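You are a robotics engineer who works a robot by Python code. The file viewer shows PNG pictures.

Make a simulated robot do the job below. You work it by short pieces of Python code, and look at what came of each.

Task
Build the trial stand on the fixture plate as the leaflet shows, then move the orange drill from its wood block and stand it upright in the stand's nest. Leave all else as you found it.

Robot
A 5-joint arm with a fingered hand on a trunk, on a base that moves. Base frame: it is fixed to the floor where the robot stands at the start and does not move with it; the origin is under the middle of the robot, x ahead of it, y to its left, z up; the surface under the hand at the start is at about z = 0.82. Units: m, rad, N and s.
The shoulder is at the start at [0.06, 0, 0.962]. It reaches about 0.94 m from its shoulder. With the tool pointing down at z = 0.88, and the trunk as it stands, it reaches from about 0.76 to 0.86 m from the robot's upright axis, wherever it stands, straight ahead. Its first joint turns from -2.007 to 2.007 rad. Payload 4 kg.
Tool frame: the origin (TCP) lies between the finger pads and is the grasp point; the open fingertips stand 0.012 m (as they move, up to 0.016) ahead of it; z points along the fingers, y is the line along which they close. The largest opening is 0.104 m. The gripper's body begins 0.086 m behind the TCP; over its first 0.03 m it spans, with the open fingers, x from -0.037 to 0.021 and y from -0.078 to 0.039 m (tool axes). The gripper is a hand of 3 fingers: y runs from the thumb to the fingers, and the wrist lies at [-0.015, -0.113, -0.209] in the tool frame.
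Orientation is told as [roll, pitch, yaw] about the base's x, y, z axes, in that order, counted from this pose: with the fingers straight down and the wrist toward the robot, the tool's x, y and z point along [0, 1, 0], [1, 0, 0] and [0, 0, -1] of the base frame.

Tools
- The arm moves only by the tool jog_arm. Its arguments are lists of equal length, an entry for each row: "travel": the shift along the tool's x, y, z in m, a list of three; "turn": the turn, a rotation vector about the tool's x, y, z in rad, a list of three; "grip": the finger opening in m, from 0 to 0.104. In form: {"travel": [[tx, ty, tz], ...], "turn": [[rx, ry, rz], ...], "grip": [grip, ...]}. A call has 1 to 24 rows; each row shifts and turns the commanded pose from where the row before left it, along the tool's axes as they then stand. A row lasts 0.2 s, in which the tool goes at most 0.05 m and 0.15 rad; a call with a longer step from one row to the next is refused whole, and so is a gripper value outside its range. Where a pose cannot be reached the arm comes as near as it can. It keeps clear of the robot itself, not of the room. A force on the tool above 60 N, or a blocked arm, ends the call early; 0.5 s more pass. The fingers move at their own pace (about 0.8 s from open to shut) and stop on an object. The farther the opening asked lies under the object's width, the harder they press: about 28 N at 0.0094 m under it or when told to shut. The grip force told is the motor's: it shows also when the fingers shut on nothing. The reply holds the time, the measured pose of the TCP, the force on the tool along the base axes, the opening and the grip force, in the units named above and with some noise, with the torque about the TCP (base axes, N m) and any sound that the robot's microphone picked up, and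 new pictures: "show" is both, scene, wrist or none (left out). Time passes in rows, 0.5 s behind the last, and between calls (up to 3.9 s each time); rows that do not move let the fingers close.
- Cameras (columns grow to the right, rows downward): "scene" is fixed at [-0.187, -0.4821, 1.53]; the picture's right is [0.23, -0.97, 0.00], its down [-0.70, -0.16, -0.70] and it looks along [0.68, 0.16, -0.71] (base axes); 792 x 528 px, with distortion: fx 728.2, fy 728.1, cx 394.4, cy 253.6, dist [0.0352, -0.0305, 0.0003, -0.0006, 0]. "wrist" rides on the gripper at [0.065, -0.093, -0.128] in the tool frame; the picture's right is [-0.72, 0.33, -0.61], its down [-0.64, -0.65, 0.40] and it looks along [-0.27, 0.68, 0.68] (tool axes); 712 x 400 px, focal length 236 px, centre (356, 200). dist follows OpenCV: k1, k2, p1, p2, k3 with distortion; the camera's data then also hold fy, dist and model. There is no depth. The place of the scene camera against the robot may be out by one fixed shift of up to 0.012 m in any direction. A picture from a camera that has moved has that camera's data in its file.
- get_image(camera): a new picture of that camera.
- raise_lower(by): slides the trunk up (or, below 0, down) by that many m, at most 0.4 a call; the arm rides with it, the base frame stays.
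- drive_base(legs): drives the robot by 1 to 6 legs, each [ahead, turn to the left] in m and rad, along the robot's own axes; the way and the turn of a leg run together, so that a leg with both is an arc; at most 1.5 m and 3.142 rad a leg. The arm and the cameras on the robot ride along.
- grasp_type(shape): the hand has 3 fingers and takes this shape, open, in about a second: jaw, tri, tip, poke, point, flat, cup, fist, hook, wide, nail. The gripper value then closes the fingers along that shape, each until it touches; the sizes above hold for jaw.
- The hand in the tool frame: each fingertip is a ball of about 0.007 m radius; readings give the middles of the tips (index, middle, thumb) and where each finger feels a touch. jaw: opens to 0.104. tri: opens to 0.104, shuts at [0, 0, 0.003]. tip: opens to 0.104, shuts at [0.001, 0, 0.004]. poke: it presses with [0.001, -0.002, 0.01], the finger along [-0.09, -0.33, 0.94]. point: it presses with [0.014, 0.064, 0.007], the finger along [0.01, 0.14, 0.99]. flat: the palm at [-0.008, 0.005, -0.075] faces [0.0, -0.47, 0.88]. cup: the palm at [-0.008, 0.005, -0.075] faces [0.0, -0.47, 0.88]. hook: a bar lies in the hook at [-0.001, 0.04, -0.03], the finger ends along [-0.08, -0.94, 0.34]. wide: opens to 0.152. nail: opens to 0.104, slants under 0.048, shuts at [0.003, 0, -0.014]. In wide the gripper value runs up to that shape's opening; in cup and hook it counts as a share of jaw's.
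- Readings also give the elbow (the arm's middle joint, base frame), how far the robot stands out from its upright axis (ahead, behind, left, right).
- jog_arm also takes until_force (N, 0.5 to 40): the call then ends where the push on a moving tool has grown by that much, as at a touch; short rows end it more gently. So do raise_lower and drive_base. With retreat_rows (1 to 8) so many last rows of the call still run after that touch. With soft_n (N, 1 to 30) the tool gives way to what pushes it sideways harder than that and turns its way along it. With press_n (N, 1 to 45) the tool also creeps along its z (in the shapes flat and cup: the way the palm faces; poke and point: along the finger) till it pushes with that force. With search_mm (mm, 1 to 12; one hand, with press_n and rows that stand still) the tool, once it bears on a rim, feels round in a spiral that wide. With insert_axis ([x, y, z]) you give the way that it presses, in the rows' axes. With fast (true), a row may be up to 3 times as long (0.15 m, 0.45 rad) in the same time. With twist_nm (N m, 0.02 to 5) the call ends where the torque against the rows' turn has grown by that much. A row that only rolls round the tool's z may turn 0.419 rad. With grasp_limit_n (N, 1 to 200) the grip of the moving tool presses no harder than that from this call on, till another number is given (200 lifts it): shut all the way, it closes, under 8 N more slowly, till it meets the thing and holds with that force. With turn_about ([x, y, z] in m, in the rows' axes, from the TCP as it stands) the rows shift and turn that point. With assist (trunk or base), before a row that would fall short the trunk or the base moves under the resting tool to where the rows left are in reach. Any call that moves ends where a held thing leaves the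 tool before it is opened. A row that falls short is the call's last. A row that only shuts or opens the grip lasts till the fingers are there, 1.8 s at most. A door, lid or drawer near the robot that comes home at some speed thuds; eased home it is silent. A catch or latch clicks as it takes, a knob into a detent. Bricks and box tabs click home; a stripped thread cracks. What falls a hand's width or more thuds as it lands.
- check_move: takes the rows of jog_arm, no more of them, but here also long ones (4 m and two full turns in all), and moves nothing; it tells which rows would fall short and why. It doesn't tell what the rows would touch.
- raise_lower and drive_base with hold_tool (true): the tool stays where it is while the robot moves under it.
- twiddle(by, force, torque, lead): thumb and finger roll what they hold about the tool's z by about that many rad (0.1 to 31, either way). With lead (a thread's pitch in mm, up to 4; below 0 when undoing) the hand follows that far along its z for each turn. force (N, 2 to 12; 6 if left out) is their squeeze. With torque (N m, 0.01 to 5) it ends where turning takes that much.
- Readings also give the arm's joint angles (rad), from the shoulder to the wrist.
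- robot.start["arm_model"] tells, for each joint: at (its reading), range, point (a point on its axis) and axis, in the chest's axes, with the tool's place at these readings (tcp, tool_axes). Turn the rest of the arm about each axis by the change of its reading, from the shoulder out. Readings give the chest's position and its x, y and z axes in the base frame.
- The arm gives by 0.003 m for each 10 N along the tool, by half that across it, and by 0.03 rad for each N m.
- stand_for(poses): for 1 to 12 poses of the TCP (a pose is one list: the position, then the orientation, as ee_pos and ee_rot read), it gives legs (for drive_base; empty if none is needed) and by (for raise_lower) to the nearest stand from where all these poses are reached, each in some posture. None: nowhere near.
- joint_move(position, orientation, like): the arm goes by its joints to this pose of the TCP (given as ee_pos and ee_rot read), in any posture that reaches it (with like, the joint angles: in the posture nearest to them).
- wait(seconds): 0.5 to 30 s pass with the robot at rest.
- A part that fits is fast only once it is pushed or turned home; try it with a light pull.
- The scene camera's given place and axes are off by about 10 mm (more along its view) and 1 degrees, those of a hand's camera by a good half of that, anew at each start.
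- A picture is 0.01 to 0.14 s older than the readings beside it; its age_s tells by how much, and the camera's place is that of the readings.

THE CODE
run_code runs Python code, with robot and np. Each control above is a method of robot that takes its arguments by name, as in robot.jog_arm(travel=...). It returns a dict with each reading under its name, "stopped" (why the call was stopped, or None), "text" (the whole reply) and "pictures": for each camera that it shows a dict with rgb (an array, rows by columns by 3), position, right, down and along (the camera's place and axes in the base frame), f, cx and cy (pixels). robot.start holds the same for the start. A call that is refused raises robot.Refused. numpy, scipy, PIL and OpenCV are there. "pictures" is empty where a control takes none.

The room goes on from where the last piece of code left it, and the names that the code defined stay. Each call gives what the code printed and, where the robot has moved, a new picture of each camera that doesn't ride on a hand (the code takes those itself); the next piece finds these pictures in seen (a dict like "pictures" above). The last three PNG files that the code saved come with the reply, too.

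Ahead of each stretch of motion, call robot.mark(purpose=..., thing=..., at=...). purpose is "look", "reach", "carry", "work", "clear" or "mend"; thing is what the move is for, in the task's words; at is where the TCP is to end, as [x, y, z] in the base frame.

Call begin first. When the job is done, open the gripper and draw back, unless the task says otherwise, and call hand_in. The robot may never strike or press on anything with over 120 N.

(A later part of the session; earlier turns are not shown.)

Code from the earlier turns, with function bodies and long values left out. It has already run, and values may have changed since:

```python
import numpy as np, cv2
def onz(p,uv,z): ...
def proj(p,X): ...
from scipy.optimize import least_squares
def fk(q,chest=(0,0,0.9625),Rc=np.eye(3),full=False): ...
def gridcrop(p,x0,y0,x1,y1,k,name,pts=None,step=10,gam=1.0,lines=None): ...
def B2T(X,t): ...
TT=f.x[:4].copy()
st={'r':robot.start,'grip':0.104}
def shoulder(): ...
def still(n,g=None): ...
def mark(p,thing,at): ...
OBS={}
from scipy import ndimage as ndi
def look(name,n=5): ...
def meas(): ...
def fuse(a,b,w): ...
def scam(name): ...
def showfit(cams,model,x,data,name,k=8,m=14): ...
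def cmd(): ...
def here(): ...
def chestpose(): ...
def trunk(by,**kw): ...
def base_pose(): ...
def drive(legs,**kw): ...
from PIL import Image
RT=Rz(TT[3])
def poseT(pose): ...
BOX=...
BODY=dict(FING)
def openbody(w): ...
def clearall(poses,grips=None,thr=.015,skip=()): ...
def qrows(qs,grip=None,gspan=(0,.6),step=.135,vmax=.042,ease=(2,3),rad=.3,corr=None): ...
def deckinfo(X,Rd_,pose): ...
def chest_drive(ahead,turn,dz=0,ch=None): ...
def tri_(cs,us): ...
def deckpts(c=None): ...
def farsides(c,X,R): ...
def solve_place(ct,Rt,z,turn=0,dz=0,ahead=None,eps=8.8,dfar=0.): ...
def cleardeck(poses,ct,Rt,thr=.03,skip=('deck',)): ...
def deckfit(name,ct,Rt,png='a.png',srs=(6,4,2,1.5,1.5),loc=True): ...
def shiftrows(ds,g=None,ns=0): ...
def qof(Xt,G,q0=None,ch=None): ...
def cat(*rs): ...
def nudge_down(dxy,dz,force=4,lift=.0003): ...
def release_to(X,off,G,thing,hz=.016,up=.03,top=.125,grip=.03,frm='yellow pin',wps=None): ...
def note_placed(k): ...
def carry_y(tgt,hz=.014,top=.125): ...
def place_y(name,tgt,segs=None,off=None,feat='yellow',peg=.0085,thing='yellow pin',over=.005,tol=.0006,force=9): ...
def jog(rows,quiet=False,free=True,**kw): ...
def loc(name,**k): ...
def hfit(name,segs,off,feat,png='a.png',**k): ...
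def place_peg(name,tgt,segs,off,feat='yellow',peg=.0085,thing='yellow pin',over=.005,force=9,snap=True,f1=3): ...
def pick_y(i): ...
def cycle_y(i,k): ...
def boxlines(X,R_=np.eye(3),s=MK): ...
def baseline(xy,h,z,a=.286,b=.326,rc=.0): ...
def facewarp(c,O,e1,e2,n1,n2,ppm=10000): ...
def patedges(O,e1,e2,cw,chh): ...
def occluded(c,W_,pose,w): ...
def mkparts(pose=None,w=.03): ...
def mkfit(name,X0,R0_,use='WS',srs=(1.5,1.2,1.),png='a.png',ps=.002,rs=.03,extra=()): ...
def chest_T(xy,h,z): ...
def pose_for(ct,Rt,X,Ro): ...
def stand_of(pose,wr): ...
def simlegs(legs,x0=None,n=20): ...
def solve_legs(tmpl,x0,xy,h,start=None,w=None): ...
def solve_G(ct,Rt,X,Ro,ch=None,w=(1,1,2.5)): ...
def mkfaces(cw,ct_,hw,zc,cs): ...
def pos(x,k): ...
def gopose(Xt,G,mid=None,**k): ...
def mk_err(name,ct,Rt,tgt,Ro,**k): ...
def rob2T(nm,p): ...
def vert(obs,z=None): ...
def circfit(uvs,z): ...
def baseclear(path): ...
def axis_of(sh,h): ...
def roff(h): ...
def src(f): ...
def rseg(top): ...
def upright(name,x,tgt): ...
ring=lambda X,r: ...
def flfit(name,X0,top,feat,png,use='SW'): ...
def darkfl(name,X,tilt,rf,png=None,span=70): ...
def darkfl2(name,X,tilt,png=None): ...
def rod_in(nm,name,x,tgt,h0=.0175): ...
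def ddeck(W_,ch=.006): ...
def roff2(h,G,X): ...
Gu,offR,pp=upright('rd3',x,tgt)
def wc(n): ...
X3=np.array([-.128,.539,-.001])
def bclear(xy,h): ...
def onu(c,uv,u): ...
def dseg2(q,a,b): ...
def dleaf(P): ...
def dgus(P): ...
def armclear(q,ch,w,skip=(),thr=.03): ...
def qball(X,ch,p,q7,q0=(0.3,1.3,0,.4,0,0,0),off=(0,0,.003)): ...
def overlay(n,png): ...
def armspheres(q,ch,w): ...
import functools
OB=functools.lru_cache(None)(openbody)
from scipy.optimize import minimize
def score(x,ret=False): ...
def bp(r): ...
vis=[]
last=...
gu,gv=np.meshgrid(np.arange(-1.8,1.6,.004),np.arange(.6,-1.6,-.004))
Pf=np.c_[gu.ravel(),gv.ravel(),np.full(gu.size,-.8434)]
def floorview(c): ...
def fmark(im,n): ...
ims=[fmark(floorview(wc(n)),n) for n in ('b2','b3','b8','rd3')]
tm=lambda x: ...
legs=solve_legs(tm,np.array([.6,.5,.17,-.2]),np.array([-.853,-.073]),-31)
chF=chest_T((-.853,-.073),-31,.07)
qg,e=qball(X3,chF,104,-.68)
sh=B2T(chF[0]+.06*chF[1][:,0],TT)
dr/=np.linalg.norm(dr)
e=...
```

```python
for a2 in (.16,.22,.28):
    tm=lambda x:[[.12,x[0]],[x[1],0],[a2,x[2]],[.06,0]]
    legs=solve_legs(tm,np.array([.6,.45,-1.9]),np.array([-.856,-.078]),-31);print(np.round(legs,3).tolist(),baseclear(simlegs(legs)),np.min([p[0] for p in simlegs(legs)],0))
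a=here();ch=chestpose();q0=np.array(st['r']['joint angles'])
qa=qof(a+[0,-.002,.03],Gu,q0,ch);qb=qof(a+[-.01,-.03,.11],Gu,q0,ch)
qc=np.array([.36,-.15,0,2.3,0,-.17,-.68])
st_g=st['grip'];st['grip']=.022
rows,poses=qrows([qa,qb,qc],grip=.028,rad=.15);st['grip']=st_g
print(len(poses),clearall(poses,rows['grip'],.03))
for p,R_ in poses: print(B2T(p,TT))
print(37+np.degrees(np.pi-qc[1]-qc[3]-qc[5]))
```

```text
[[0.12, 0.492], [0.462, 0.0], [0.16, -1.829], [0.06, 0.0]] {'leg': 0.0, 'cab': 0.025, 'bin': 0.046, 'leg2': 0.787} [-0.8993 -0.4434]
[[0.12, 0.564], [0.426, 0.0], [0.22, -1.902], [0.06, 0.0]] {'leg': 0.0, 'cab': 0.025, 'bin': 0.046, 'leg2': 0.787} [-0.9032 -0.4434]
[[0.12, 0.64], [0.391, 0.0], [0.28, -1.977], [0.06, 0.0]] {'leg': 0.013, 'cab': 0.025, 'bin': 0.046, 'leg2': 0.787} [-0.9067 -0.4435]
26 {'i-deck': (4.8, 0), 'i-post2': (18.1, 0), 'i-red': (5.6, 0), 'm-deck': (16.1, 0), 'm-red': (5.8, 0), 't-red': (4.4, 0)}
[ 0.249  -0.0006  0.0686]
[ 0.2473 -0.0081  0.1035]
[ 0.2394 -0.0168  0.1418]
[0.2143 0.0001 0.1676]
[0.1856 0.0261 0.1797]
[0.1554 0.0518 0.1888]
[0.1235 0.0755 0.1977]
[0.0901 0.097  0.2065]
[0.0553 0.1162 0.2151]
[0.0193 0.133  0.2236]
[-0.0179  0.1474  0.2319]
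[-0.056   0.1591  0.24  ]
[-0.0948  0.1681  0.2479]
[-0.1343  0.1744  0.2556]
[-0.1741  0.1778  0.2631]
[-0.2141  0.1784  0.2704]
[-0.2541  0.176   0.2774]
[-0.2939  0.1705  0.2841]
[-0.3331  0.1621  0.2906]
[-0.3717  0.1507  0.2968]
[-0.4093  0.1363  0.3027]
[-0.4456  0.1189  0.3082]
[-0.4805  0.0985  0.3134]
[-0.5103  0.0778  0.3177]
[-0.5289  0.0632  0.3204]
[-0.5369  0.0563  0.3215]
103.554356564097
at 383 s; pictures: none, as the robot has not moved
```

```python
def optlegs(x0,xy,h,tm,margin=.04,start=None,endfree=6):
    def res(x):
        L=tm(x);pa=simlegs(L,start,8);e,hh=pa[-1];cl=np.array([min(baseclear([p]).values()) for p in pa]);mg=np.full(len(pa),margin);mg[-endfree:]=0
        return np.r_[(e-xy)*300,(hh-h)*1.5,np.maximum(0,mg-cl)*100,[a*1.0 for a,t in L],[t*.25 for a,t in L]]
    f=least_squares(res,x0);return [[round(float(a),4),round(float(b),4)] for a,b in tm(f.x)]
tm=lambda x:[[x[0],x[1]],[x[2],x[3]],[x[4],x[5]],[.05,0]]
legs=optlegs(np.array([.1,.75,.45,-.3,.22,-1.8]),np.array([-.857,-.08]),-31,tm,endfree=10);print(legs,baseclear(simlegs(legs)),baseclear(simlegs(legs)[:-22]))
for xy,h in simlegs(legs,n=4): print(xy.round(3),round(h,1),baseclear([(xy,h)]))
```

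```text
[[0.1697, 0.7056], [0.3922, -0.2967], [0.2063, -1.7463], [0.05, 0.0]] {'leg': 0.004, 'cab': 0.025, 'bin': 0.049, 'leg2': 0.789} {'leg': 0.004, 'cab': 0.065, 'bin': 0.107, 'leg2': 0.789}
[-0.323 -0.421] 55.7 {'leg': 0.137, 'cab': 0.697, 'bin': 0.575, 'leg2': 0.825}
[-0.36 -0.4 ] 65.8 {'leg': 0.104, 'cab': 0.655, 'bin': 0.537, 'leg2': 0.881}
[-0.4   -0.386] 75.9 {'leg': 0.078, 'cab': 0.614, 'bin': 0.502, 'leg2': 0.915}
[-0.442 -0.379] 86.0 {'leg': 0.015, 'cab': 0.576, 'bin': 0.448, 'leg2': 0.953}
[-0.54  -0.369] 81.8 {'leg': 0.005, 'cab': 0.493, 'bin': 0.39, 'leg2': 1.044}
[-0.636 -0.351] 77.5 {'leg': 0.005, 'cab': 0.409, 'bin': 0.333, 'leg2': 1.134}
[-0.731 -0.327] 73.3 {'leg': 0.009, 'cab': 0.325, 'bin': 0.276, 'leg2': 1.222}
[-0.824 -0.295] 69.0 {'leg': 0.073, 'cab': 0.242, 'bin': 0.224, 'leg2': 1.307}
[-0.867 -0.267] 44.0 {'leg': 0.07, 'cab': 0.194, 'bin': 0.233, 'leg2': 1.315}
[-0.894 -0.223] 19.0 {'leg': 0.069, 'cab': 0.142, 'bin': 0.187, 'leg2': 1.315}
[-0.9   -0.172] -6.0 {'leg': 0.076, 'cab': 0.098, 'bin': 0.136, 'leg2': 1.317}
[-0.883 -0.123] -31.0 {'leg': 0.066, 'cab': 0.024, 'bin': 0.088, 'leg2': 1.314}
[-0.877 -0.112] -31.0 {'leg': 0.057, 'cab': 0.024, 'bin': 0.078, 'leg2': 1.306}
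[-0.87  -0.101] -31.0 {'leg': 0.048, 'cab': 0.024, 'bin': 0.068, 'leg2': 1.298}
[-0.864 -0.09 ] -31.0 {'leg': 0.04, 'cab': 0.024, 'bin': 0.057, 'leg2': 1.291}
[-0.858 -0.08 ] -31.0 {'leg': 0.032, 'cab': 0.024, 'bin': 0.047, 'leg2': 1.283}
at 383 s; pictures: none, as the robot has not moved
```

```python
tm=lambda x:[[.08,.8],[x[0],0],[x[1],-1.05],[x[2],x[3]]]
legs=solve_legs(tm,np.array([.25,.31,.15,-1.07]),np.array([-.884,-.130]),-28);print(np.round(legs,3).tolist(),baseclear(simlegs(legs)))
for xy,h in simlegs(legs,n=3): print(xy.round(3),round(h,1),baseclear([(xy,h)]))
mark('clear','red rod',a+[-.01,-.02,.09])
r=jog(still(1,.022),free=False);st['cmd']=fuse(cmd(),meas(),.3)
mark('reach','ball behind the leaflet',X3)
a=here();qa=qof(a+[0,-.001,.032],Gu,q0,ch);qb=qof(a+[-.01,-.03,.12],Gu,q0,ch)
rows,poses=qrows([qa,qb,qc],grip=.028,rad=.15,gspan=(.15,.5))
print(clearall(poses,rows['grip'],.03))
r=jog(rows)
loc('bl0',png='w.png',apply=False)
```

```text
[[0.08, 0.8], [0.252, 0.0], [0.316, -1.05], [0.158, -1.035]] {'leg': 0.062, 'cab': 0.024, 'bin': 0.096, 'leg2': 0.787}
[-0.312 -0.432] 60.9 {'leg': 0.152, 'cab': 0.713, 'bin': 0.59, 'leg2': 0.832}
[-0.337 -0.422] 76.2 {'leg': 0.133, 'cab': 0.687, 'bin': 0.568, 'leg2': 0.866}
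[-0.363 -0.419] 91.5 {'leg': 0.068, 'cab': 0.663, 'bin': 0.516, 'leg2': 0.89}
[-0.447 -0.421] 91.5 {'leg': 0.062, 'cab': 0.597, 'bin': 0.465, 'leg2': 0.97}
[-0.531 -0.423] 91.5 {'leg': 0.062, 'cab': 0.535, 'bin': 0.421, 'leg2': 1.051}
[-0.615 -0.425] 91.5 {'leg': 0.063, 'cab': 0.476, 'bin': 0.388, 'leg2': 1.132}
[-0.719 -0.41 ] 71.4 {'leg': 0.087, 'cab': 0.396, 'bin': 0.362, 'leg2': 1.228}
[-0.812 -0.359] 51.3 {'leg': 0.097, 'cab': 0.301, 'bin': 0.33, 'leg2': 1.287}
[-0.881 -0.28 ] 31.3 {'leg': 0.092, 'cab': 0.197, 'bin': 0.246, 'leg2': 1.311}
[-0.9   -0.231] 11.5 {'leg': 0.069, 'cab': 0.146, 'bin': 0.196, 'leg2': 1.331}
[-0.902 -0.179] -8.2 {'leg': 0.095, 'cab': 0.102, 'bin': 0.143, 'leg2': 1.318}
[-0.885 -0.129] -28.0 {'leg': 0.069, 'cab': 0.022, 'bin': 0.094, 'leg2': 1.31}
t 384.4 stop None T [0.2491 0.0009 0.0527] tilt [ 0.007 -0.078] F [-0.3, 0.7, -0.6] w 0.0235 0.0
    mean force: [-0.2, -0.12, 1.02]
    meas-plan [ 0.2 -0.2  1. ] [-0. -0. -0.]
{'i-deck': (4.5, 0), 'i-post2': (17.9, 0), 'i-red': (6.3, 0), 'm-deck': (15.9, 0), 'm-red': (6.3, 0), 't-red': (4.0, 0)}
t 390.5 stop None T [-0.5372  0.0596  0.3211] tilt [-0.654 -0.334] F [-0.1, 0.0, 0.6] w 0.0295 0.1
    meas-plan [-0.5  3.6 -0.6] [ 0.001  0.005 -0.003]
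locate bl0 dT mm [0. 0. 0.] rot [0. 0. 0.] edges 0 / 0 holes 0  TCP [-0.5372  0.0596  0.3211]
at 390 s; pictures: scene, w.png
```

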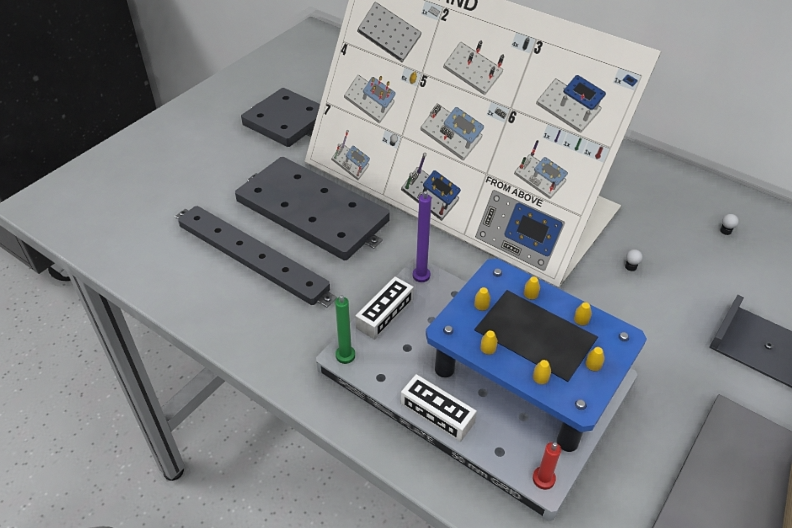

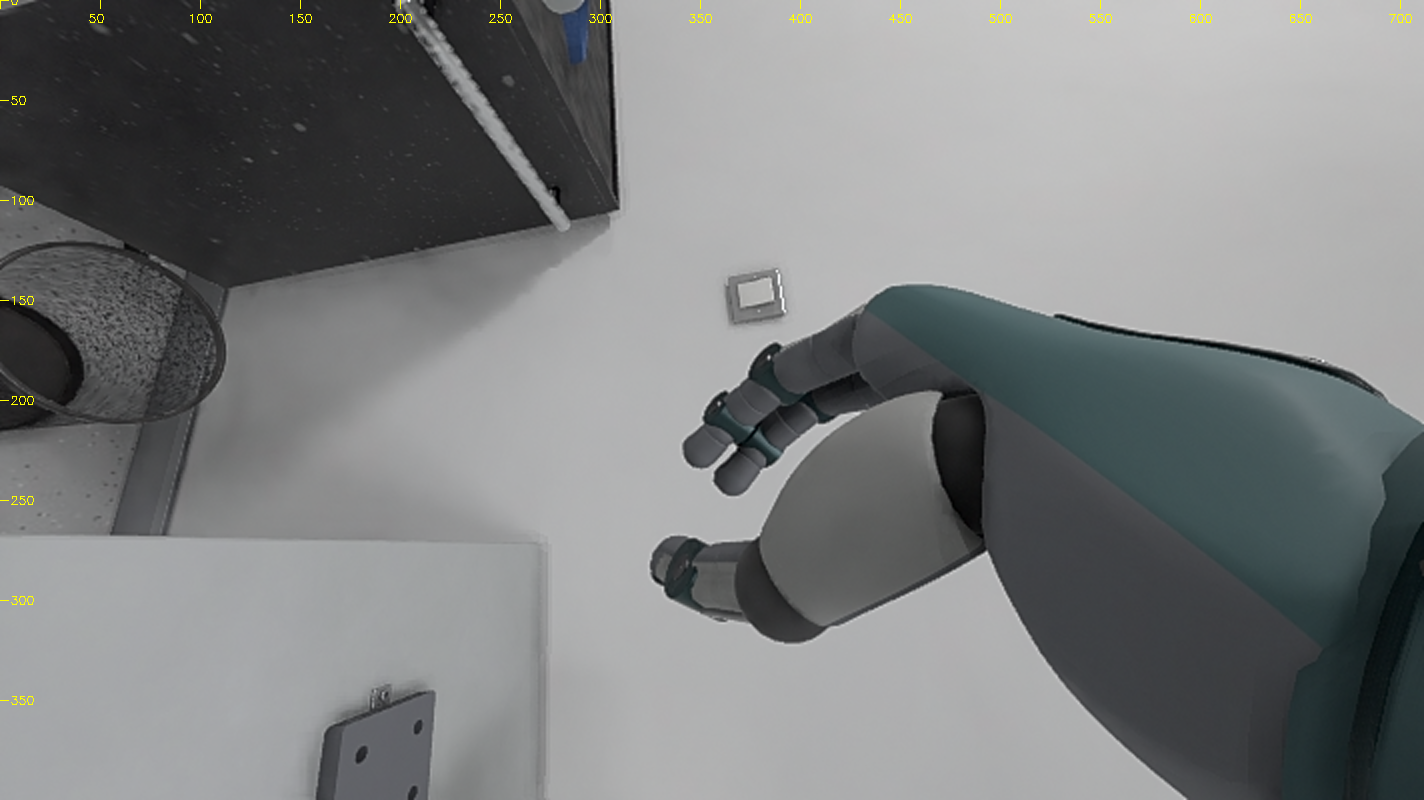

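```python
p1=np.array([[310,321],[277.5,288],[343,298],[288,265],[286,310],[333,312]],float);p2=np.array([[112,176],[40,121.5],[62,210.5],[3,133],[90,135],[100,197],[25,204]],float)
def res(x):
    return np.r_[np.linalg.norm(onz(wc('b3'),p1,x[2])[:,:2]-x[:2],axis=1)-x[3],np.linalg.norm(onz(wc('bl0'),p2,x[2])[:,:2]-x[:2],axis=1)-x[3]]
f=least_squares(res,[-.9,.38,-.55,.125]);print(f.x,f.fun.round(4))
print('wall foot',onz(wc('bl0'),np.array([[56,266],[66,225]]),-.8434),'table corner',onz(wc('bl0'),np.array([[269,272],[5,268]]),-.022))
print('trolley',tri_([wc('b2'),wc('b3'),wc('bl0')],[(158,17),(248,57),(310,104)]))
```

```text
[-0.9043  0.3719 -0.5462  0.1267] [ 0.0032  0.0005 -0.0021 -0.0005  0.0001  0.0002 -0.0013 -0.0038  0.0013 -0.0066  0.0086 -0.0055  0.006 ]
wall foot [[-0.6655  0.5956 -0.8434]
 [-0.8148  0.5903 -0.8434]] table corner [[-0.5626  0.5843 -0.022 ]
 [-0.5624  0.0778 -0.022 ]]
trolley (array([-1.1378,  0.5862,  0.1242]), np.float64(1.308858429243628))
at 390 s; pictures: none, as the robot has not moved
```

```python
legs=solve_legs(tm,np.array([.25,.31,.15,-1.07]),np.array([-.880,-.135]),-27);print(np.round(legs,3).tolist(),baseclear(simlegs(legs)))
r=drive(legs)
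loc('bl1',png='w.png',apply=False)
```

```text
[[0.08, 0.8], [0.25, 0.0], [0.312, -1.05], [0.154, -1.017]] {'leg': 0.062, 'cab': 0.032, 'bin': 0.101, 'leg2': 0.787}
t 400.1 stop None T [-0.4542  0.2423  0.3218] tilt [-0.655 -0.335] F [-0.6, -0.9, 0.2] w 0.0295 0.0
base (array([-0.8765, -0.1318]), np.float64(-28.768954048005437)) shoulder [-0.8476 -0.0792  0.2732]
locate bl1 dT mm [0.2 0.4 0.2] rot [-0.0004  0.0003  0.0009] edges 189 / 209 holes 5 0.17 TCP [-0.454   0.2427  0.322 ]
at 400 s; pictures: scene, w.png
```

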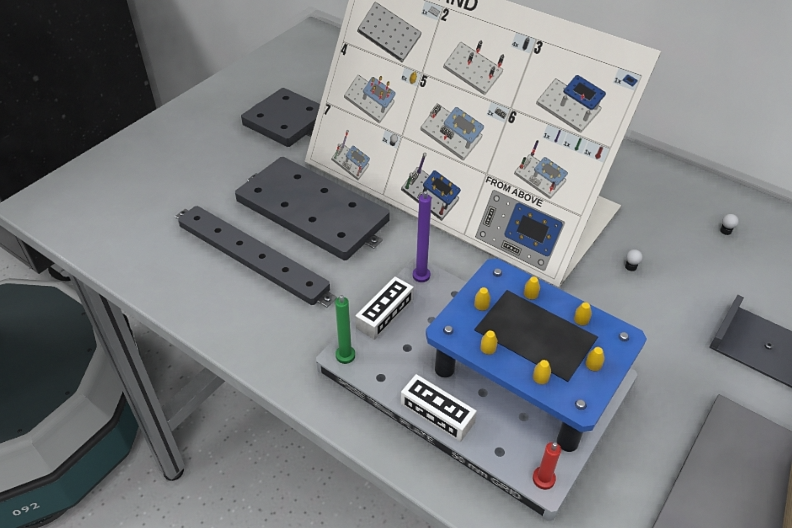

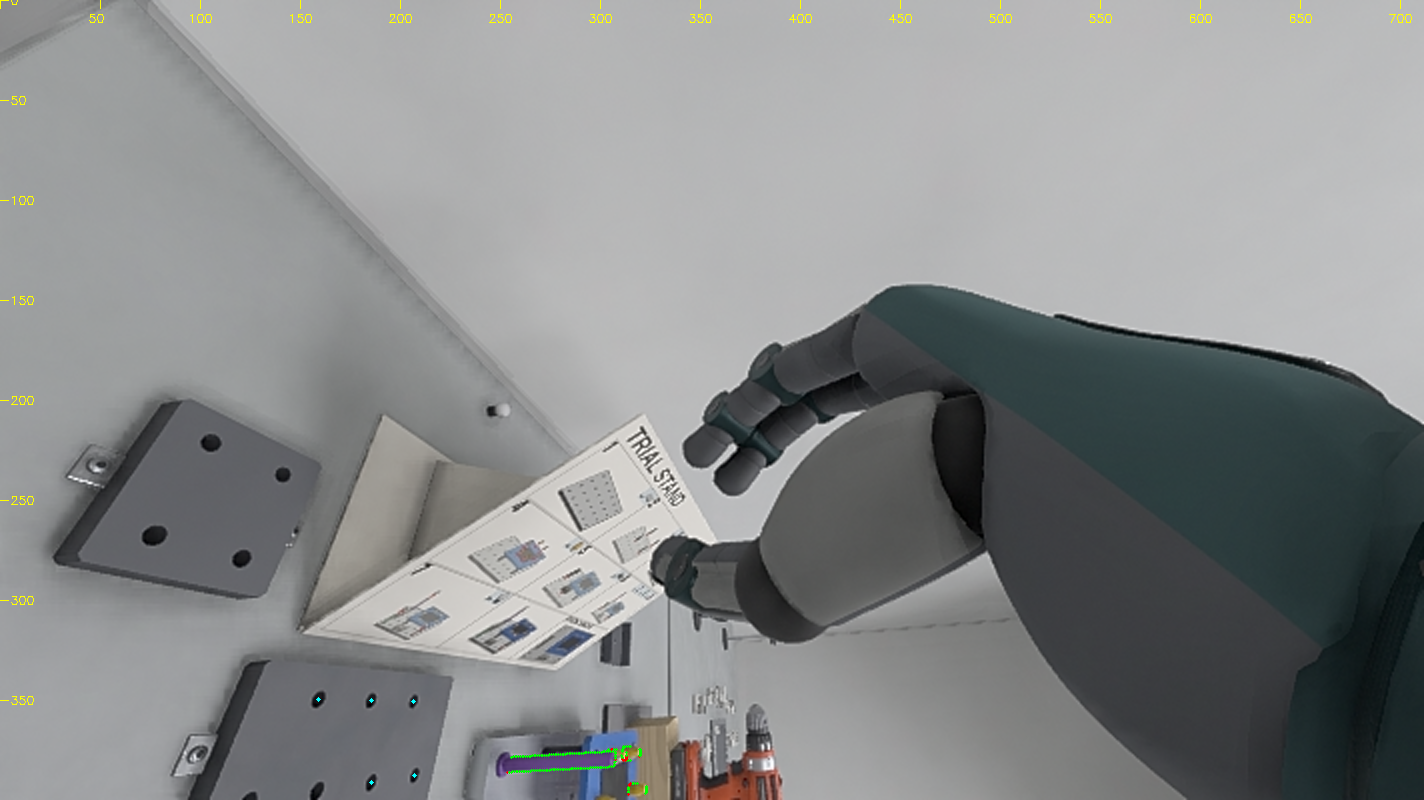

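```python
w=wc('bl1');u=proj(w,X3[None])[0];print(u)
Image.fromarray(gridcrop(w,235,192,270,220,24,None,step=5)).save('a.png')
print(proj(w,np.array([[-.2792,.4002,.2418],[-.2836,.4383,-.0127]])))
xy0,h0=base_pose()
for a_,t_ in ((.055,0),(.06,0),(.06,.06),(.065,.05),(.07,.08),(.07,0)):
    e,hh=simlegs([[a_,t_]])[-1];best=None
    for zc in (.06,):
      for p in (100,102,104,106,108):
        for q7 in (-.85,-.75,-.65):
            chF=chest_T(e,hh,zc);q,er=qball(X3,chF,p,q7)
            if er>1e-4 or q[3]<.4: continue
            o=armclear(q,chF,.028,thr=.04);d=np.array([val+(7 if 'table' in k and k[0] in 'imt' else 0) for k,val in o.items()]);m=-4*np.log(np.exp(-d/4).sum())
            if best is None or m>best[0]: best=(round(m,1),p,q7,q[3].round(2),dict(list(o.items())[:6]))
    print(a_,t_,e.round(3),round(hh,1),baseclear([(e,hh)]),best)
```

```text
[252.1662 204.2492]
[[321.4296 206.3316]
 [192.4725 206.6592]]
0.055 0 [-0.85  -0.084] -28.8 {'leg': 0.025, 'cab': 0.031, 'bin': 0.051, 'leg2': 1.272} (np.float64(8.5), 106, -0.65, np.float64(0.48), {'t-table': 5.1, 'fore-leaf': 15.1, 'c-table': 15.6, 'i-table': 16.2, 'i-wall': 18.8, 'm-wall': 19.2})
0.06 0 [-0.848 -0.079] -28.8 {'leg': 0.022, 'cab': 0.031, 'bin': 0.047, 'leg2': 1.269} (np.float64(8.5), 104, -0.65, np.float64(0.47), {'t-table': 5.6, 'fore-leaf': 12.7, 'i-table': 15.7, 'i-wall': 17.9, 'm-wall': 18.1, 'c-table': 21.6})
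0.06 0.06 [-0.849 -0.078] -25.3 {'leg': 0.023, 'cab': 0.026, 'bin': 0.046, 'leg2': 1.265} (np.float64(9.0), 104, -0.65, np.float64(0.42), {'t-table': 5.6, 'fore-leaf': 14.3, 'i-table': 15.7, 'i-wall': 17.8, 'm-wall': 18.1, 'c-table': 21.6})
0.065 0.05 [-0.847 -0.074] -25.9 {'leg': 0.02, 'cab': 0.027, 'bin': 0.042, 'leg2': 1.263} (np.float64(8.9), 104, -0.65, np.float64(0.53), {'t-table': 5.6, 'fore-leaf': 13.9, 'i-table': 15.7, 'i-wall': 17.8, 'm-wall': 18.1, 'c-table': 21.6})
0.07 0.08 [-0.845 -0.069] -24.2 {'leg': 0.018, 'cab': 0.024, 'bin': 0.038, 'leg2': 1.259} (np.float64(9.1), 104, -0.65, np.float64(0.58), {'t-table': 5.6, 'fore-leaf': 14.6, 'i-table': 15.7, 'i-wall': 17.7, 'm-wall': 18.1, 'c-table': 21.6})
0.07 0 [-0.843 -0.07 ] -28.8 {'leg': 0.016, 'cab': 0.031, 'bin': 0.039, 'leg2': 1.263} (np.float64(8.5), 106, -0.65, np.float64(0.69), {'t-table': 5.1, 'fore-leaf': 15.1, 'c-table': 15.6, 'i-table': 16.2, 'i-wall': 18.6, 'm-wall': 19.2})
at 400 s; pictures: a.png
```

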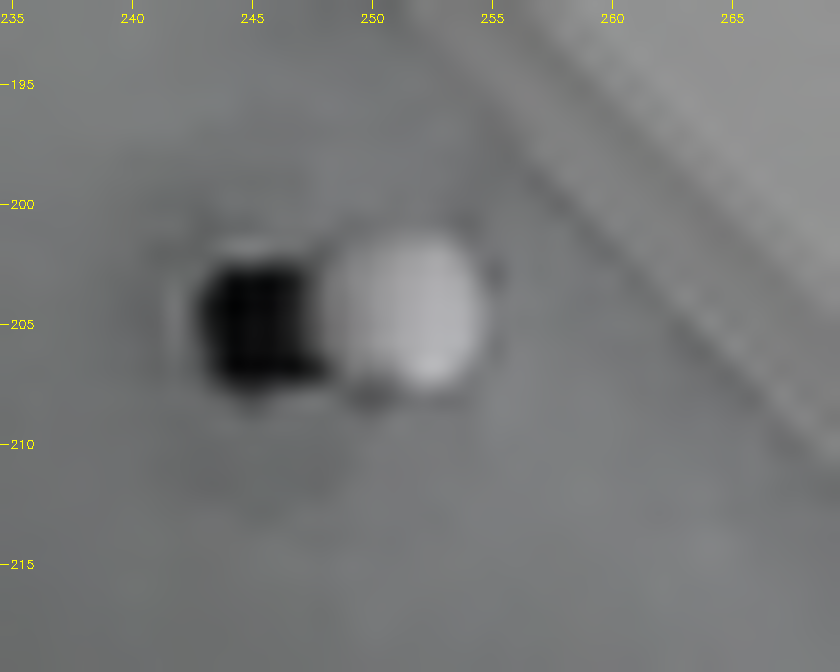

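```python
print(tri_([wc(n) for n in ('b1','a0b','a1','a2','bl1')],[(550.3,156.3),(288.7,116.5),(289.9,98.4),(263.9,142.3),(251.0,204.6)]))
r=drive([[.062,.05]])
r=trunk(-.21)
loc('bl2',png='w.png')
print(base_pose(),B2T(shoulder(),TT),st['r']['joint angles'])
```

```text
(array([-0.1282,  0.5385, -0.0028]), np.float64(0.6253250582417706))
t 401.7 stop None T [-0.4442  0.3181  0.3218] tilt [-0.655 -0.336] F [0.0, -0.5, 0.6] w 0.0295 0.1
base (array([-0.8472, -0.0769]), np.float64(-25.930395356260995)) shoulder [-0.8209 -0.0229  0.2723]
t 404.8 stop None T [-0.4444  0.3177  0.111 ] tilt [-0.654 -0.335] F [-0.4, 0.0, -0.5] w 0.0295 0.1
locate bl2 dT mm [0. 0. 0.] rot [0. 0. 0.] edges 0 / 0 holes 0  TCP [-0.4444  0.3177  0.111 ]
(array([-0.8485, -0.0776]), np.float64(-25.934184804527835)) [-0.8223 -0.0236  0.0632] [0.363, -0.134, 0.0, 2.292, 0.0, -0.175, -0.679]
at 405 s; pictures: scene, w.png
```

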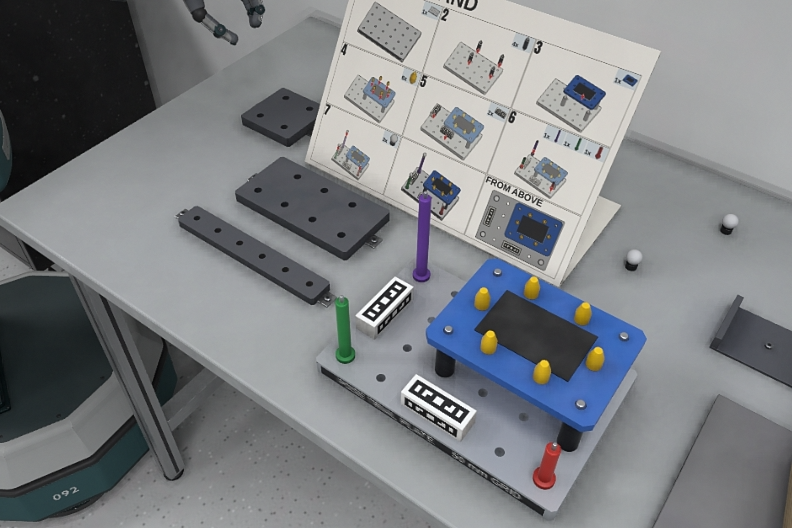

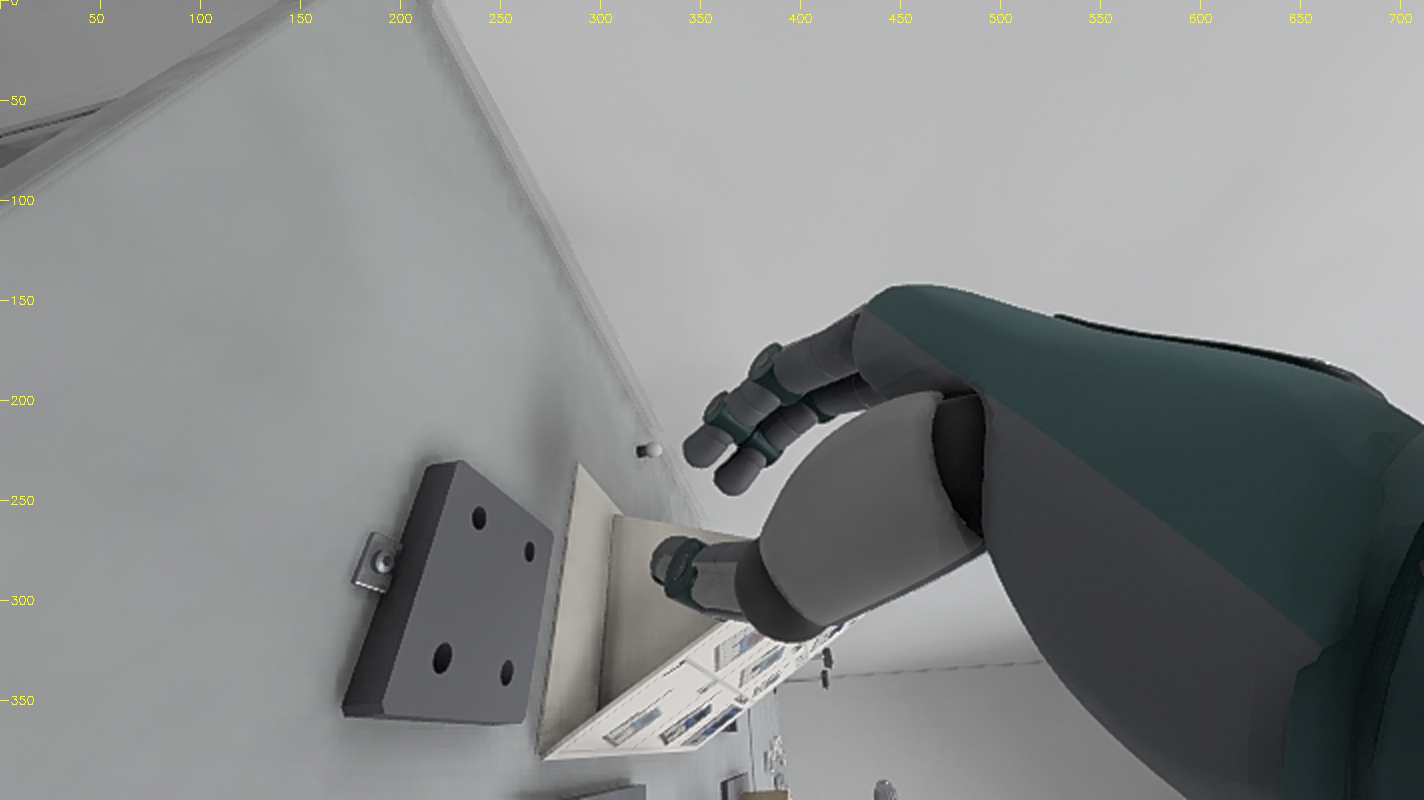

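```python
B1=np.array([.201,.342,0.]);B2=np.array([.276,.476,0.]);c_=[]
for n in OBS:
    try: w=wc(n)
    except Exception: continue
    u=proj(w,B1[None])[0];d=(B1-w['position'])@w['along']
    if d>0 and 10<u[0]<700 and 10<u[1]<390: c_.append((round(d,3),n,u.round(0)))
c_.sort(key=lambda t:t[0]);print(c_[:20])
ims=[]
for d,n,u in c_[:16:2]:
    u=np.clip(u,[22,22],[690,378]);ims.append(gridcrop(wc(n),int(u[0])-20,int(u[1])-20,int(u[0])+20,int(u[1])+20,9,None,step=10))
Image.fromarray(np.vstack([np.hstack(ims[:4]),np.hstack(ims[4:8])])).save('a.png')
look('bl2s',12);c=scam('bl2s');ims=[]
for X in (B1,B2):
    u=proj(c,X[None])[0];ims.append(gridcrop(c,int(u[0])-15,int(u[1])-13,int(u[0])+15,int(u[1])+19,22,None,step=5))
Image.fromarray(np.hstack(ims)).save('b.png')
```

```text
[(np.float64(0.133), 'd2', array([131.,  21.])), (np.float64(0.208), 'm1', array([209., 183.])), (np.float64(0.22), 'p4f', array([228.,  72.])), (np.float64(0.221), 'p4e', array([228.,  72.])), (np.float64(0.221), 'p4g', array([229.,  72.])), (np.float64(0.223), 'p4h', array([228.,  75.])), (np.float64(0.237), 'm4', array([500., 329.])), (np.float64(0.238), 'p4d', array([224.,  90.])), (np.float64(0.242), 'm3', array([480., 346.])), (np.float64(0.245), 'p3c', array([169.,  23.])), (np.float64(0.262), 'm5', array([469., 321.])), (np.float64(0.274), 'm2', array([454., 329.])), (np.float64(0.289), 'm6', array([470., 277.])), (np.float64(0.291), 'a7', array([108., 127.])), (np.float64(0.292), 'a6', array([109., 127.])), (np.float64(0.3), 'a4', array([116., 136.])), (np.float64(0.3), 'a5', array([114., 136.])), (np.float64(0.307), 'a3', array([119., 142.])), (np.float64(0.317), 'y3bi0', array([276.,  92.])), (np.float64(0.324), 'y1bp', array([308., 134.]))]
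at 405 s; pictures: a.png, b.png
```

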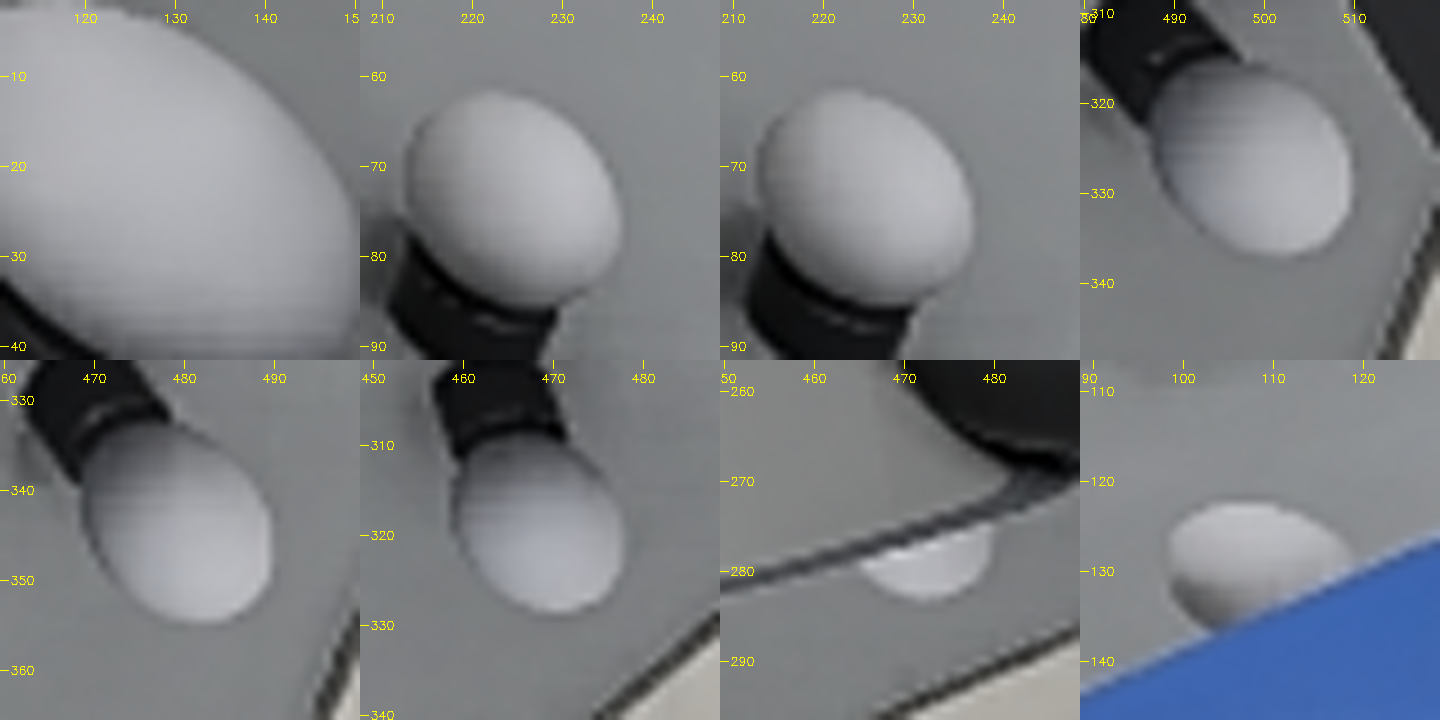

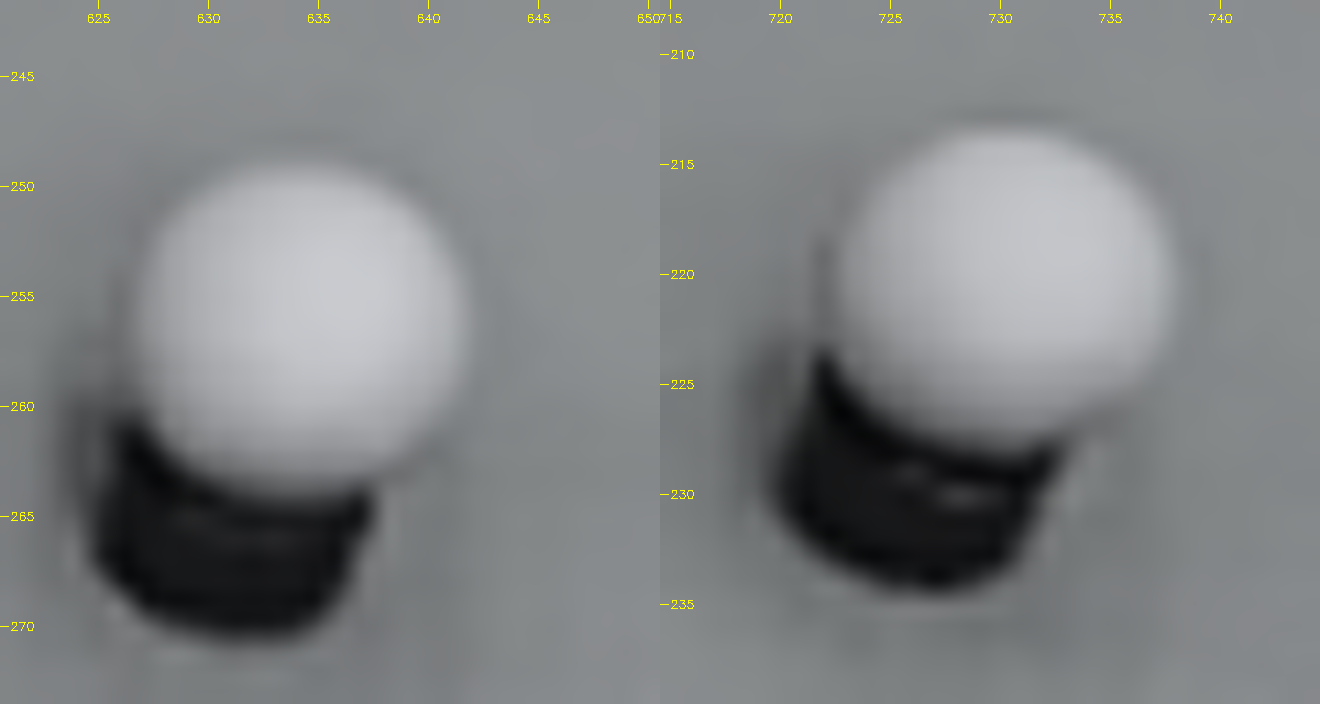

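```python
BP=dict(R=.009,rs=.007,H=.021,hs=.012)
def ballpts(c,X,t,R,rs,H,hs):
    ax=np.array([t[0],t[1],1.]);ax/=np.linalg.norm(ax);C_=X+ax*H;d=C_-np.array(c['position']);L=np.linalg.norm(d);d/=L
    e1=ax-d*(ax@d);e1/=np.linalg.norm(e1);e2=np.cross(d,e1);a=np.linspace(0,2*np.pi,48,endpoint=False)[:,None]
    n=np.cos(a)*e1+np.sin(a)*e2;P=C_-d*R*R/L+n*R*np.sqrt(1-R*R/L/L);T_=np.cross(d,n)
    cc=np.array(c['position'])-X;cp=cc-ax*(cc@ax);dist=np.linalg.norm(cp);f1=cp/dist;f2=np.cross(ax,f1);th=np.arccos(rs/dist)
    Ps=[];Ts=[];Ns=[]
    for sg in(1,-1):
        m=np.cos(th)*f1+sg*np.sin(th)*f2
        for h in np.linspace(.001,hs-.001,10): Ps.append(X+ax*h+rs*m);Ts.append(ax);Ns.append(m)
    for b in np.linspace(-th,th,16)[1:-1]:
        m=np.cos(b)*f1+np.sin(b)*f2;Ps.append(X+rs*m);Ts.append(np.cross(ax,m));Ns.append(m-ax*2*(cc@ax>0)*0-ax*.0+(-ax*1.0))
    return np.r_[P,Ps],np.r_[T_,Ts],np.r_[n,Ns],np.r_[np.ones(48),-np.ones(len(Ps))]
def ballfit(cams,X0,sig=(.003,.003,.003),tsig=.001,free=False,png='a.png',srs=(3,2,1.3,1.3),t0=(0,0),extra=None,thr=5):
    p0=np.array([BP[k] for k in('R','rs','H','hs')]);x0=np.r_[X0,t0,p0[:3]];x=x0.copy();ps=np.r_[sig,tsig,tsig,[.002,.002,.003] if free else [.0001,.0001,.00005]]
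    mod=lambda c,x:ballpts(c,x[:3],x[3:5],x[5],x[6],x[7],p0[3])
    for sr in srs:
        data=[]
        for c in cams:
            p,t,n,pol=mod(c,x);u=proj(c,p);tt=proj(c,p+t*1e-4)-u;nn=np.c_[tt[:,1],-tt[:,0]];nn/=np.linalg.norm(nn,axis=1)[:,None]+1e-12
            nn*=np.sign(((proj(c,p+n*1e-4)-u)*nn).sum(1))[:,None]
            ss=np.arange(-sr-1,sr+1.01,.1);q=u[:,None]+nn[:,None]*ss[None,:,None];g=c['rgb'].mean(2).astype(float)
            pr=ndi.map_coordinates(g,[q[...,1],q[...,0]],order=3,mode='nearest');gr=(pr[:,:-10]-pr[:,10:]);gr=np.where(pol[:,None]>0,np.abs(gr),-gr)
            sm=ss[5:-5];k=gr.argmax(1);pk=gr.max(1);ok=(pk>np.where(pol>0,thr,2.5*thr))&(k>0)&(k<len(sm)-1)
            C_=x[:3]+np.array([x[3],x[4],1])*x[7];o=np.array(c['position']);rr=(p-o)/np.linalg.norm(p-o,axis=1)[:,None];hid=np.linalg.norm(np.cross(rr,C_-o),axis=1)<x[5]*1.08
            ok&=~(hid&(pol<0));data.append((ok,u+nn*sm[k][:,None],nn))
        def res(x):
            return np.concatenate([((proj(c,mod(c,x)[0])-e)*nn).sum(1)[ok]/.35 for c,(ok,e,nn) in zip(cams,data)]+[(x-x0)/ps*1.0]+([extra(x)] if extra else []))
        nres=sum(int(d[0].sum()) for d in data)
        def loss(z):
            rho=np.empty((3,len(z)));s2=np.full(len(z),100.);s2[:nres]=1;t=1+z/s2;rho[0]=s2*np.log(t);rho[1]=1/t;rho[2]=-1/(s2*t*t);return rho
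        f=least_squares(res,x,loss=loss,x_scale=.001,max_nfev=20);x=f.x
    sd=np.sqrt(np.diag(np.linalg.inv(f.jac.T@f.jac+1e-6*np.eye(len(x)))))
    if png: showfit(cams,lambda c,x:mod(c,x)[:3],x,data,png,k=12,m=8)
    print('ball base mm',(x[:3]*1000).round(1),'tilt',x[3:5].round(3),'R rs H',(x[5:]*1000).round(2),'sd',(sd[:3]*1000).round(2),sd[3:5].round(3),'n',[int(d[0].sum()) for d in data]);return x
cs=scam('bl2s')
for X in (B1,B2): x=ballfit([cs],X+[0,0,-.022],sig=(.003,.003,.0001),free=True)
for n in ('p4e','p4g','m4','m3'): x=ballfit([cs,wc(n)],B1+[0,0,-.022],free=True,srs=(5,3,2,1.3,1.3),png='b.png' if n=='p4g' else 'c.png')
```

```text
ball base mm [199.1 341.7 -22. ] tilt [-0. -0.] R rs H [ 9.29  7.35 18.75] sd [0.11 0.31 0.1 ] [0.001 0.001] n [77]
ball base mm [275.3 480.9 -22. ] tilt [0. 0.] R rs H [ 9.43  7.28 18.6 ] sd [0.09 0.32 0.1 ] [0.001 0.001] n [78]
ball base mm [199.1 341.3 -21.6] tilt [-0.  0.] R rs H [ 9.66  7.23 18.4 ] sd [0.07 0.26 0.28] [0.001 0.001] n [76, 76]
ball base mm [198.7 343.1 -23.1] tilt [-0. -0.] R rs H [ 9.71  7.32 18.47] sd [0.08 0.28 0.31] [0.001 0.001] n [76, 76]
ball base mm [198.9 342.4 -22.8] tilt [-0. -0.] R rs H [ 9.65  7.28 18.58] sd [0.13 0.16 0.19] [0.001 0.001] n [76, 79]
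ball base mm [199.  343.1 -22.7] tilt [-0. -0.] R rs H [ 9.62  7.33 18.4 ] sd [0.14 0.21 0.22] [0.001 0.001] n [76, 75]
at 405 s; pictures: a.png, b.png, c.png
```

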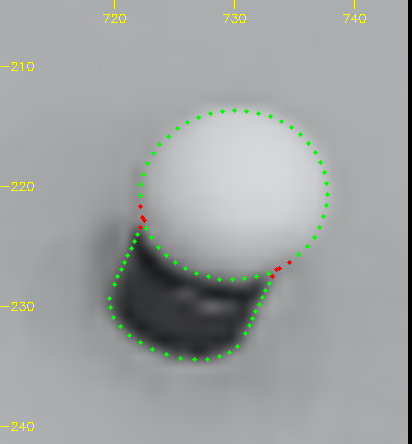

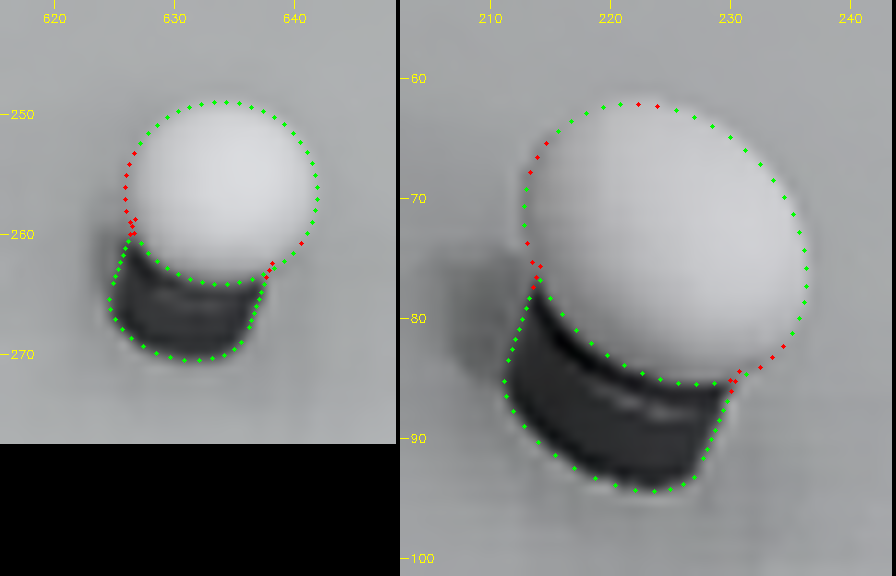

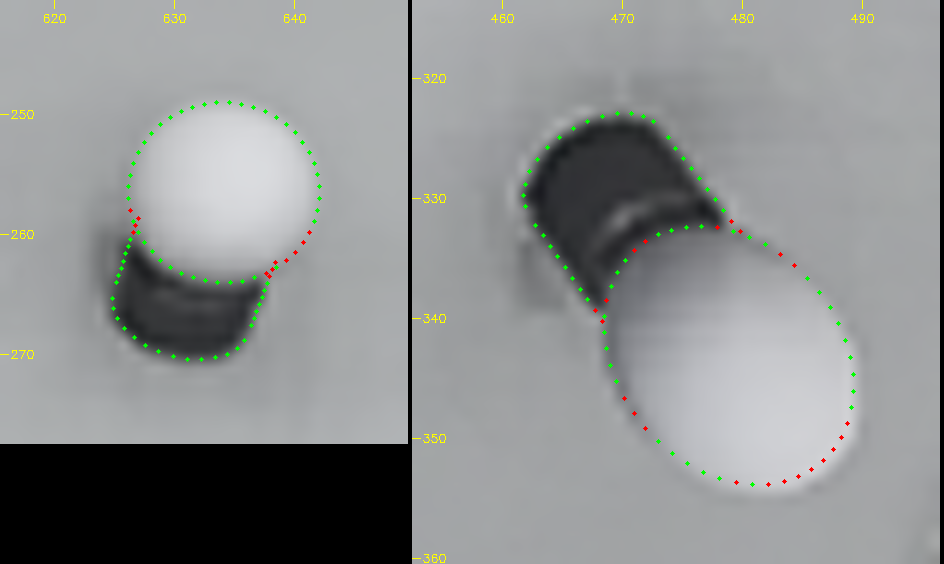

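```python
BP.update(R=.0095,rs=.00728,H=.0185,hs=.010)
x=ballfit([wc(n) for n in ('a0b','a1','bl1','bl2')],np.array([-.1282,.5385,-.0215]),sig=(.003,.003,.001))
X3=np.array([x[0],x[1],-.0035]);ch=chestpose()
for p in (100,102,104,106,108):
    for q7 in (-.6,-.7,-.8,-.9,-1.0):
        q,e=qball(X3,ch,p,q7,off=(0,0,.0035));R_=RT.T@fk(q,*ch)[1]
        if e<1e-4: print(p,q7,'elbow',q[3].round(2),'up in tool',R_[2].round(2),dict(list(armclear(q,ch,.029,thr=.025).items())))
```

```text
ball base mm [-125.1  540.7  -24. ] tilt [-0.  0.] R rs H [ 9.42  7.19 18.51] sd [0.92 0.61 0.47] [0.001 0.001] n [82, 81, 82, 82]
102 -1.0 elbow 0.29 up in tool [-0.76  0.14 -0.63] {'m-wall': 5.9, 'c-lbase': 7.4, 'i-table': 7.6, 't-table': 7.9, 'c-table': 9.3, 'i-wall': 12.6, 'm-table': 20.8, 'fore-leaf': 23.3}
104 -0.6 elbow 0.38 up in tool [-0.52  0.37 -0.77] {'t-table': 2.9, 'fore-leaf': 13.4, 'i-table': 14.5, 'i-wall': 16.8, 'm-wall': 18.0, 'c-table': 22.2, 'm-table': 23.6, 'h-leaf': 24.9}
104 -0.7 elbow 0.39 up in tool [-0.59  0.33 -0.74] {'t-table': 3.8, 'i-table': 13.0, 'm-wall': 14.6, 'i-wall': 15.2, 'fore-leaf': 16.3, 'c-table': 16.8, 'c-lbase': 23.1, 'm-table': 23.3}
104 -0.8 elbow 0.42 up in tool [-0.66  0.28 -0.7 ] {'t-table': 4.9, 'i-table': 11.4, 'm-wall': 11.6, 'c-table': 11.8, 'i-wall': 14.1, 'c-lbase': 15.6, 'fore-leaf': 19.2, 'm-table': 22.8}
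104 -0.9 elbow 0.44 up in tool [-0.72  0.22 -0.66] {'t-table': 6.1, 'c-table': 7.2, 'c-lbase': 8.4, 'm-wall': 9.0, 'i-table': 9.7, 'i-wall': 13.4, 'fore-leaf': 22.1, 'm-table': 22.2}
104 -1.0 elbow 0.47 up in tool [-0.77  0.16 -0.61] {'c-lbase': 1.7, 'c-table': 3.1, 'm-wall': 6.8, 't-table': 7.3, 'i-table': 8.0, 'i-wall': 13.1, 'm-table': 21.4, 'fore-leaf': 24.9}
106 -0.6 elbow 0.5 up in tool [-0.53  0.4  -0.75] {'t-table': 2.3, 'i-table': 15.0, 'fore-leaf': 15.3, 'c-table': 16.3, 'i-wall': 17.6, 'm-wall': 19.1, 'm-table': 24.2, 'h-gus': 24.4}
106 -0.7 elbow 0.51 up in tool [-0.6   0.35 -0.72] {'t-table': 3.2, 'c-table': 10.8, 'i-table': 13.5, 'm-wall': 15.7, 'i-wall': 16.0, 'c-lbase': 18.2, 'fore-leaf': 18.3, 'm-table': 24.0}
106 -0.8 elbow 0.53 up in tool [-0.67  0.3  -0.68] {'t-table': 4.3, 'c-table': 5.7, 'c-lbase': 10.7, 'i-table': 11.9, 'm-wall': 12.6, 'i-wall': 14.8, 'fore-leaf': 21.2, 'm-table': 23.5}
106 -0.9 elbow 0.54 up in tool [-0.73  0.25 -0.64] {'c-table': 1.0, 'c-lbase': 3.3, 't-table': 5.5, 'm-wall': 9.9, 'i-table': 10.2, 'i-wall': 14.0, 'm-table': 22.9, 'fore-leaf': 24.2}
106 -1.0 elbow 0.56 up in tool [-0.79  0.19 -0.59] {'c-lbase': -3.8, 'c-table': -3.2, 't-table': 6.8, 'm-wall': 7.6, 'i-table': 8.5, 'i-wall': 13.6, 'm-table': 22.1}
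108 -0.6 elbow 0.58 up in tool [-0.53  0.43 -0.73] {'t-table': 1.7, 'c-table': 10.3, 'i-table': 15.6, 'fore-leaf': 17.7, 'i-wall': 18.4, 'm-wall': 20.2, 'c-lbase': 21.2, 'h-gus': 23.3, 'm-table': 24.9}
108 -0.7 elbow 0.59 up in tool [-0.61  0.38 -0.7 ] {'t-table': 2.6, 'c-table': 4.8, 'c-lbase': 13.8, 'i-table': 14.0, 'i-wall': 16.7, 'm-wall': 16.7, 'fore-leaf': 20.6, 'm-table': 24.6}
108 -0.8 elbow 0.6 up in tool [-0.68  0.33 -0.66] {'c-table': -0.4, 't-table': 3.7, 'c-lbase': 6.2, 'i-table': 12.3, 'm-wall': 13.6, 'i-wall': 15.4, 'fore-leaf': 23.6, 'm-table': 24.1}
108 -0.9 elbow 0.61 up in tool [-0.74  0.27 -0.61] {'c-table': -5.1, 'c-lbase': -1.3, 't-table': 4.9, 'i-table': 10.6, 'm-wall': 10.8, 'i-wall': 14.5, 'm-table': 23.5}
108 -1.0 elbow 0.63 up in tool [-0.8   0.21 -0.57] {'c-table': -9.4, 'c-lbase': -8.8, 't-table': 6.2, 'm-wall': 8.5, 'i-table': 8.9, 'i-wall': 14.0, 'm-table': 22.7}
at 405 s; pictures: a.png
```

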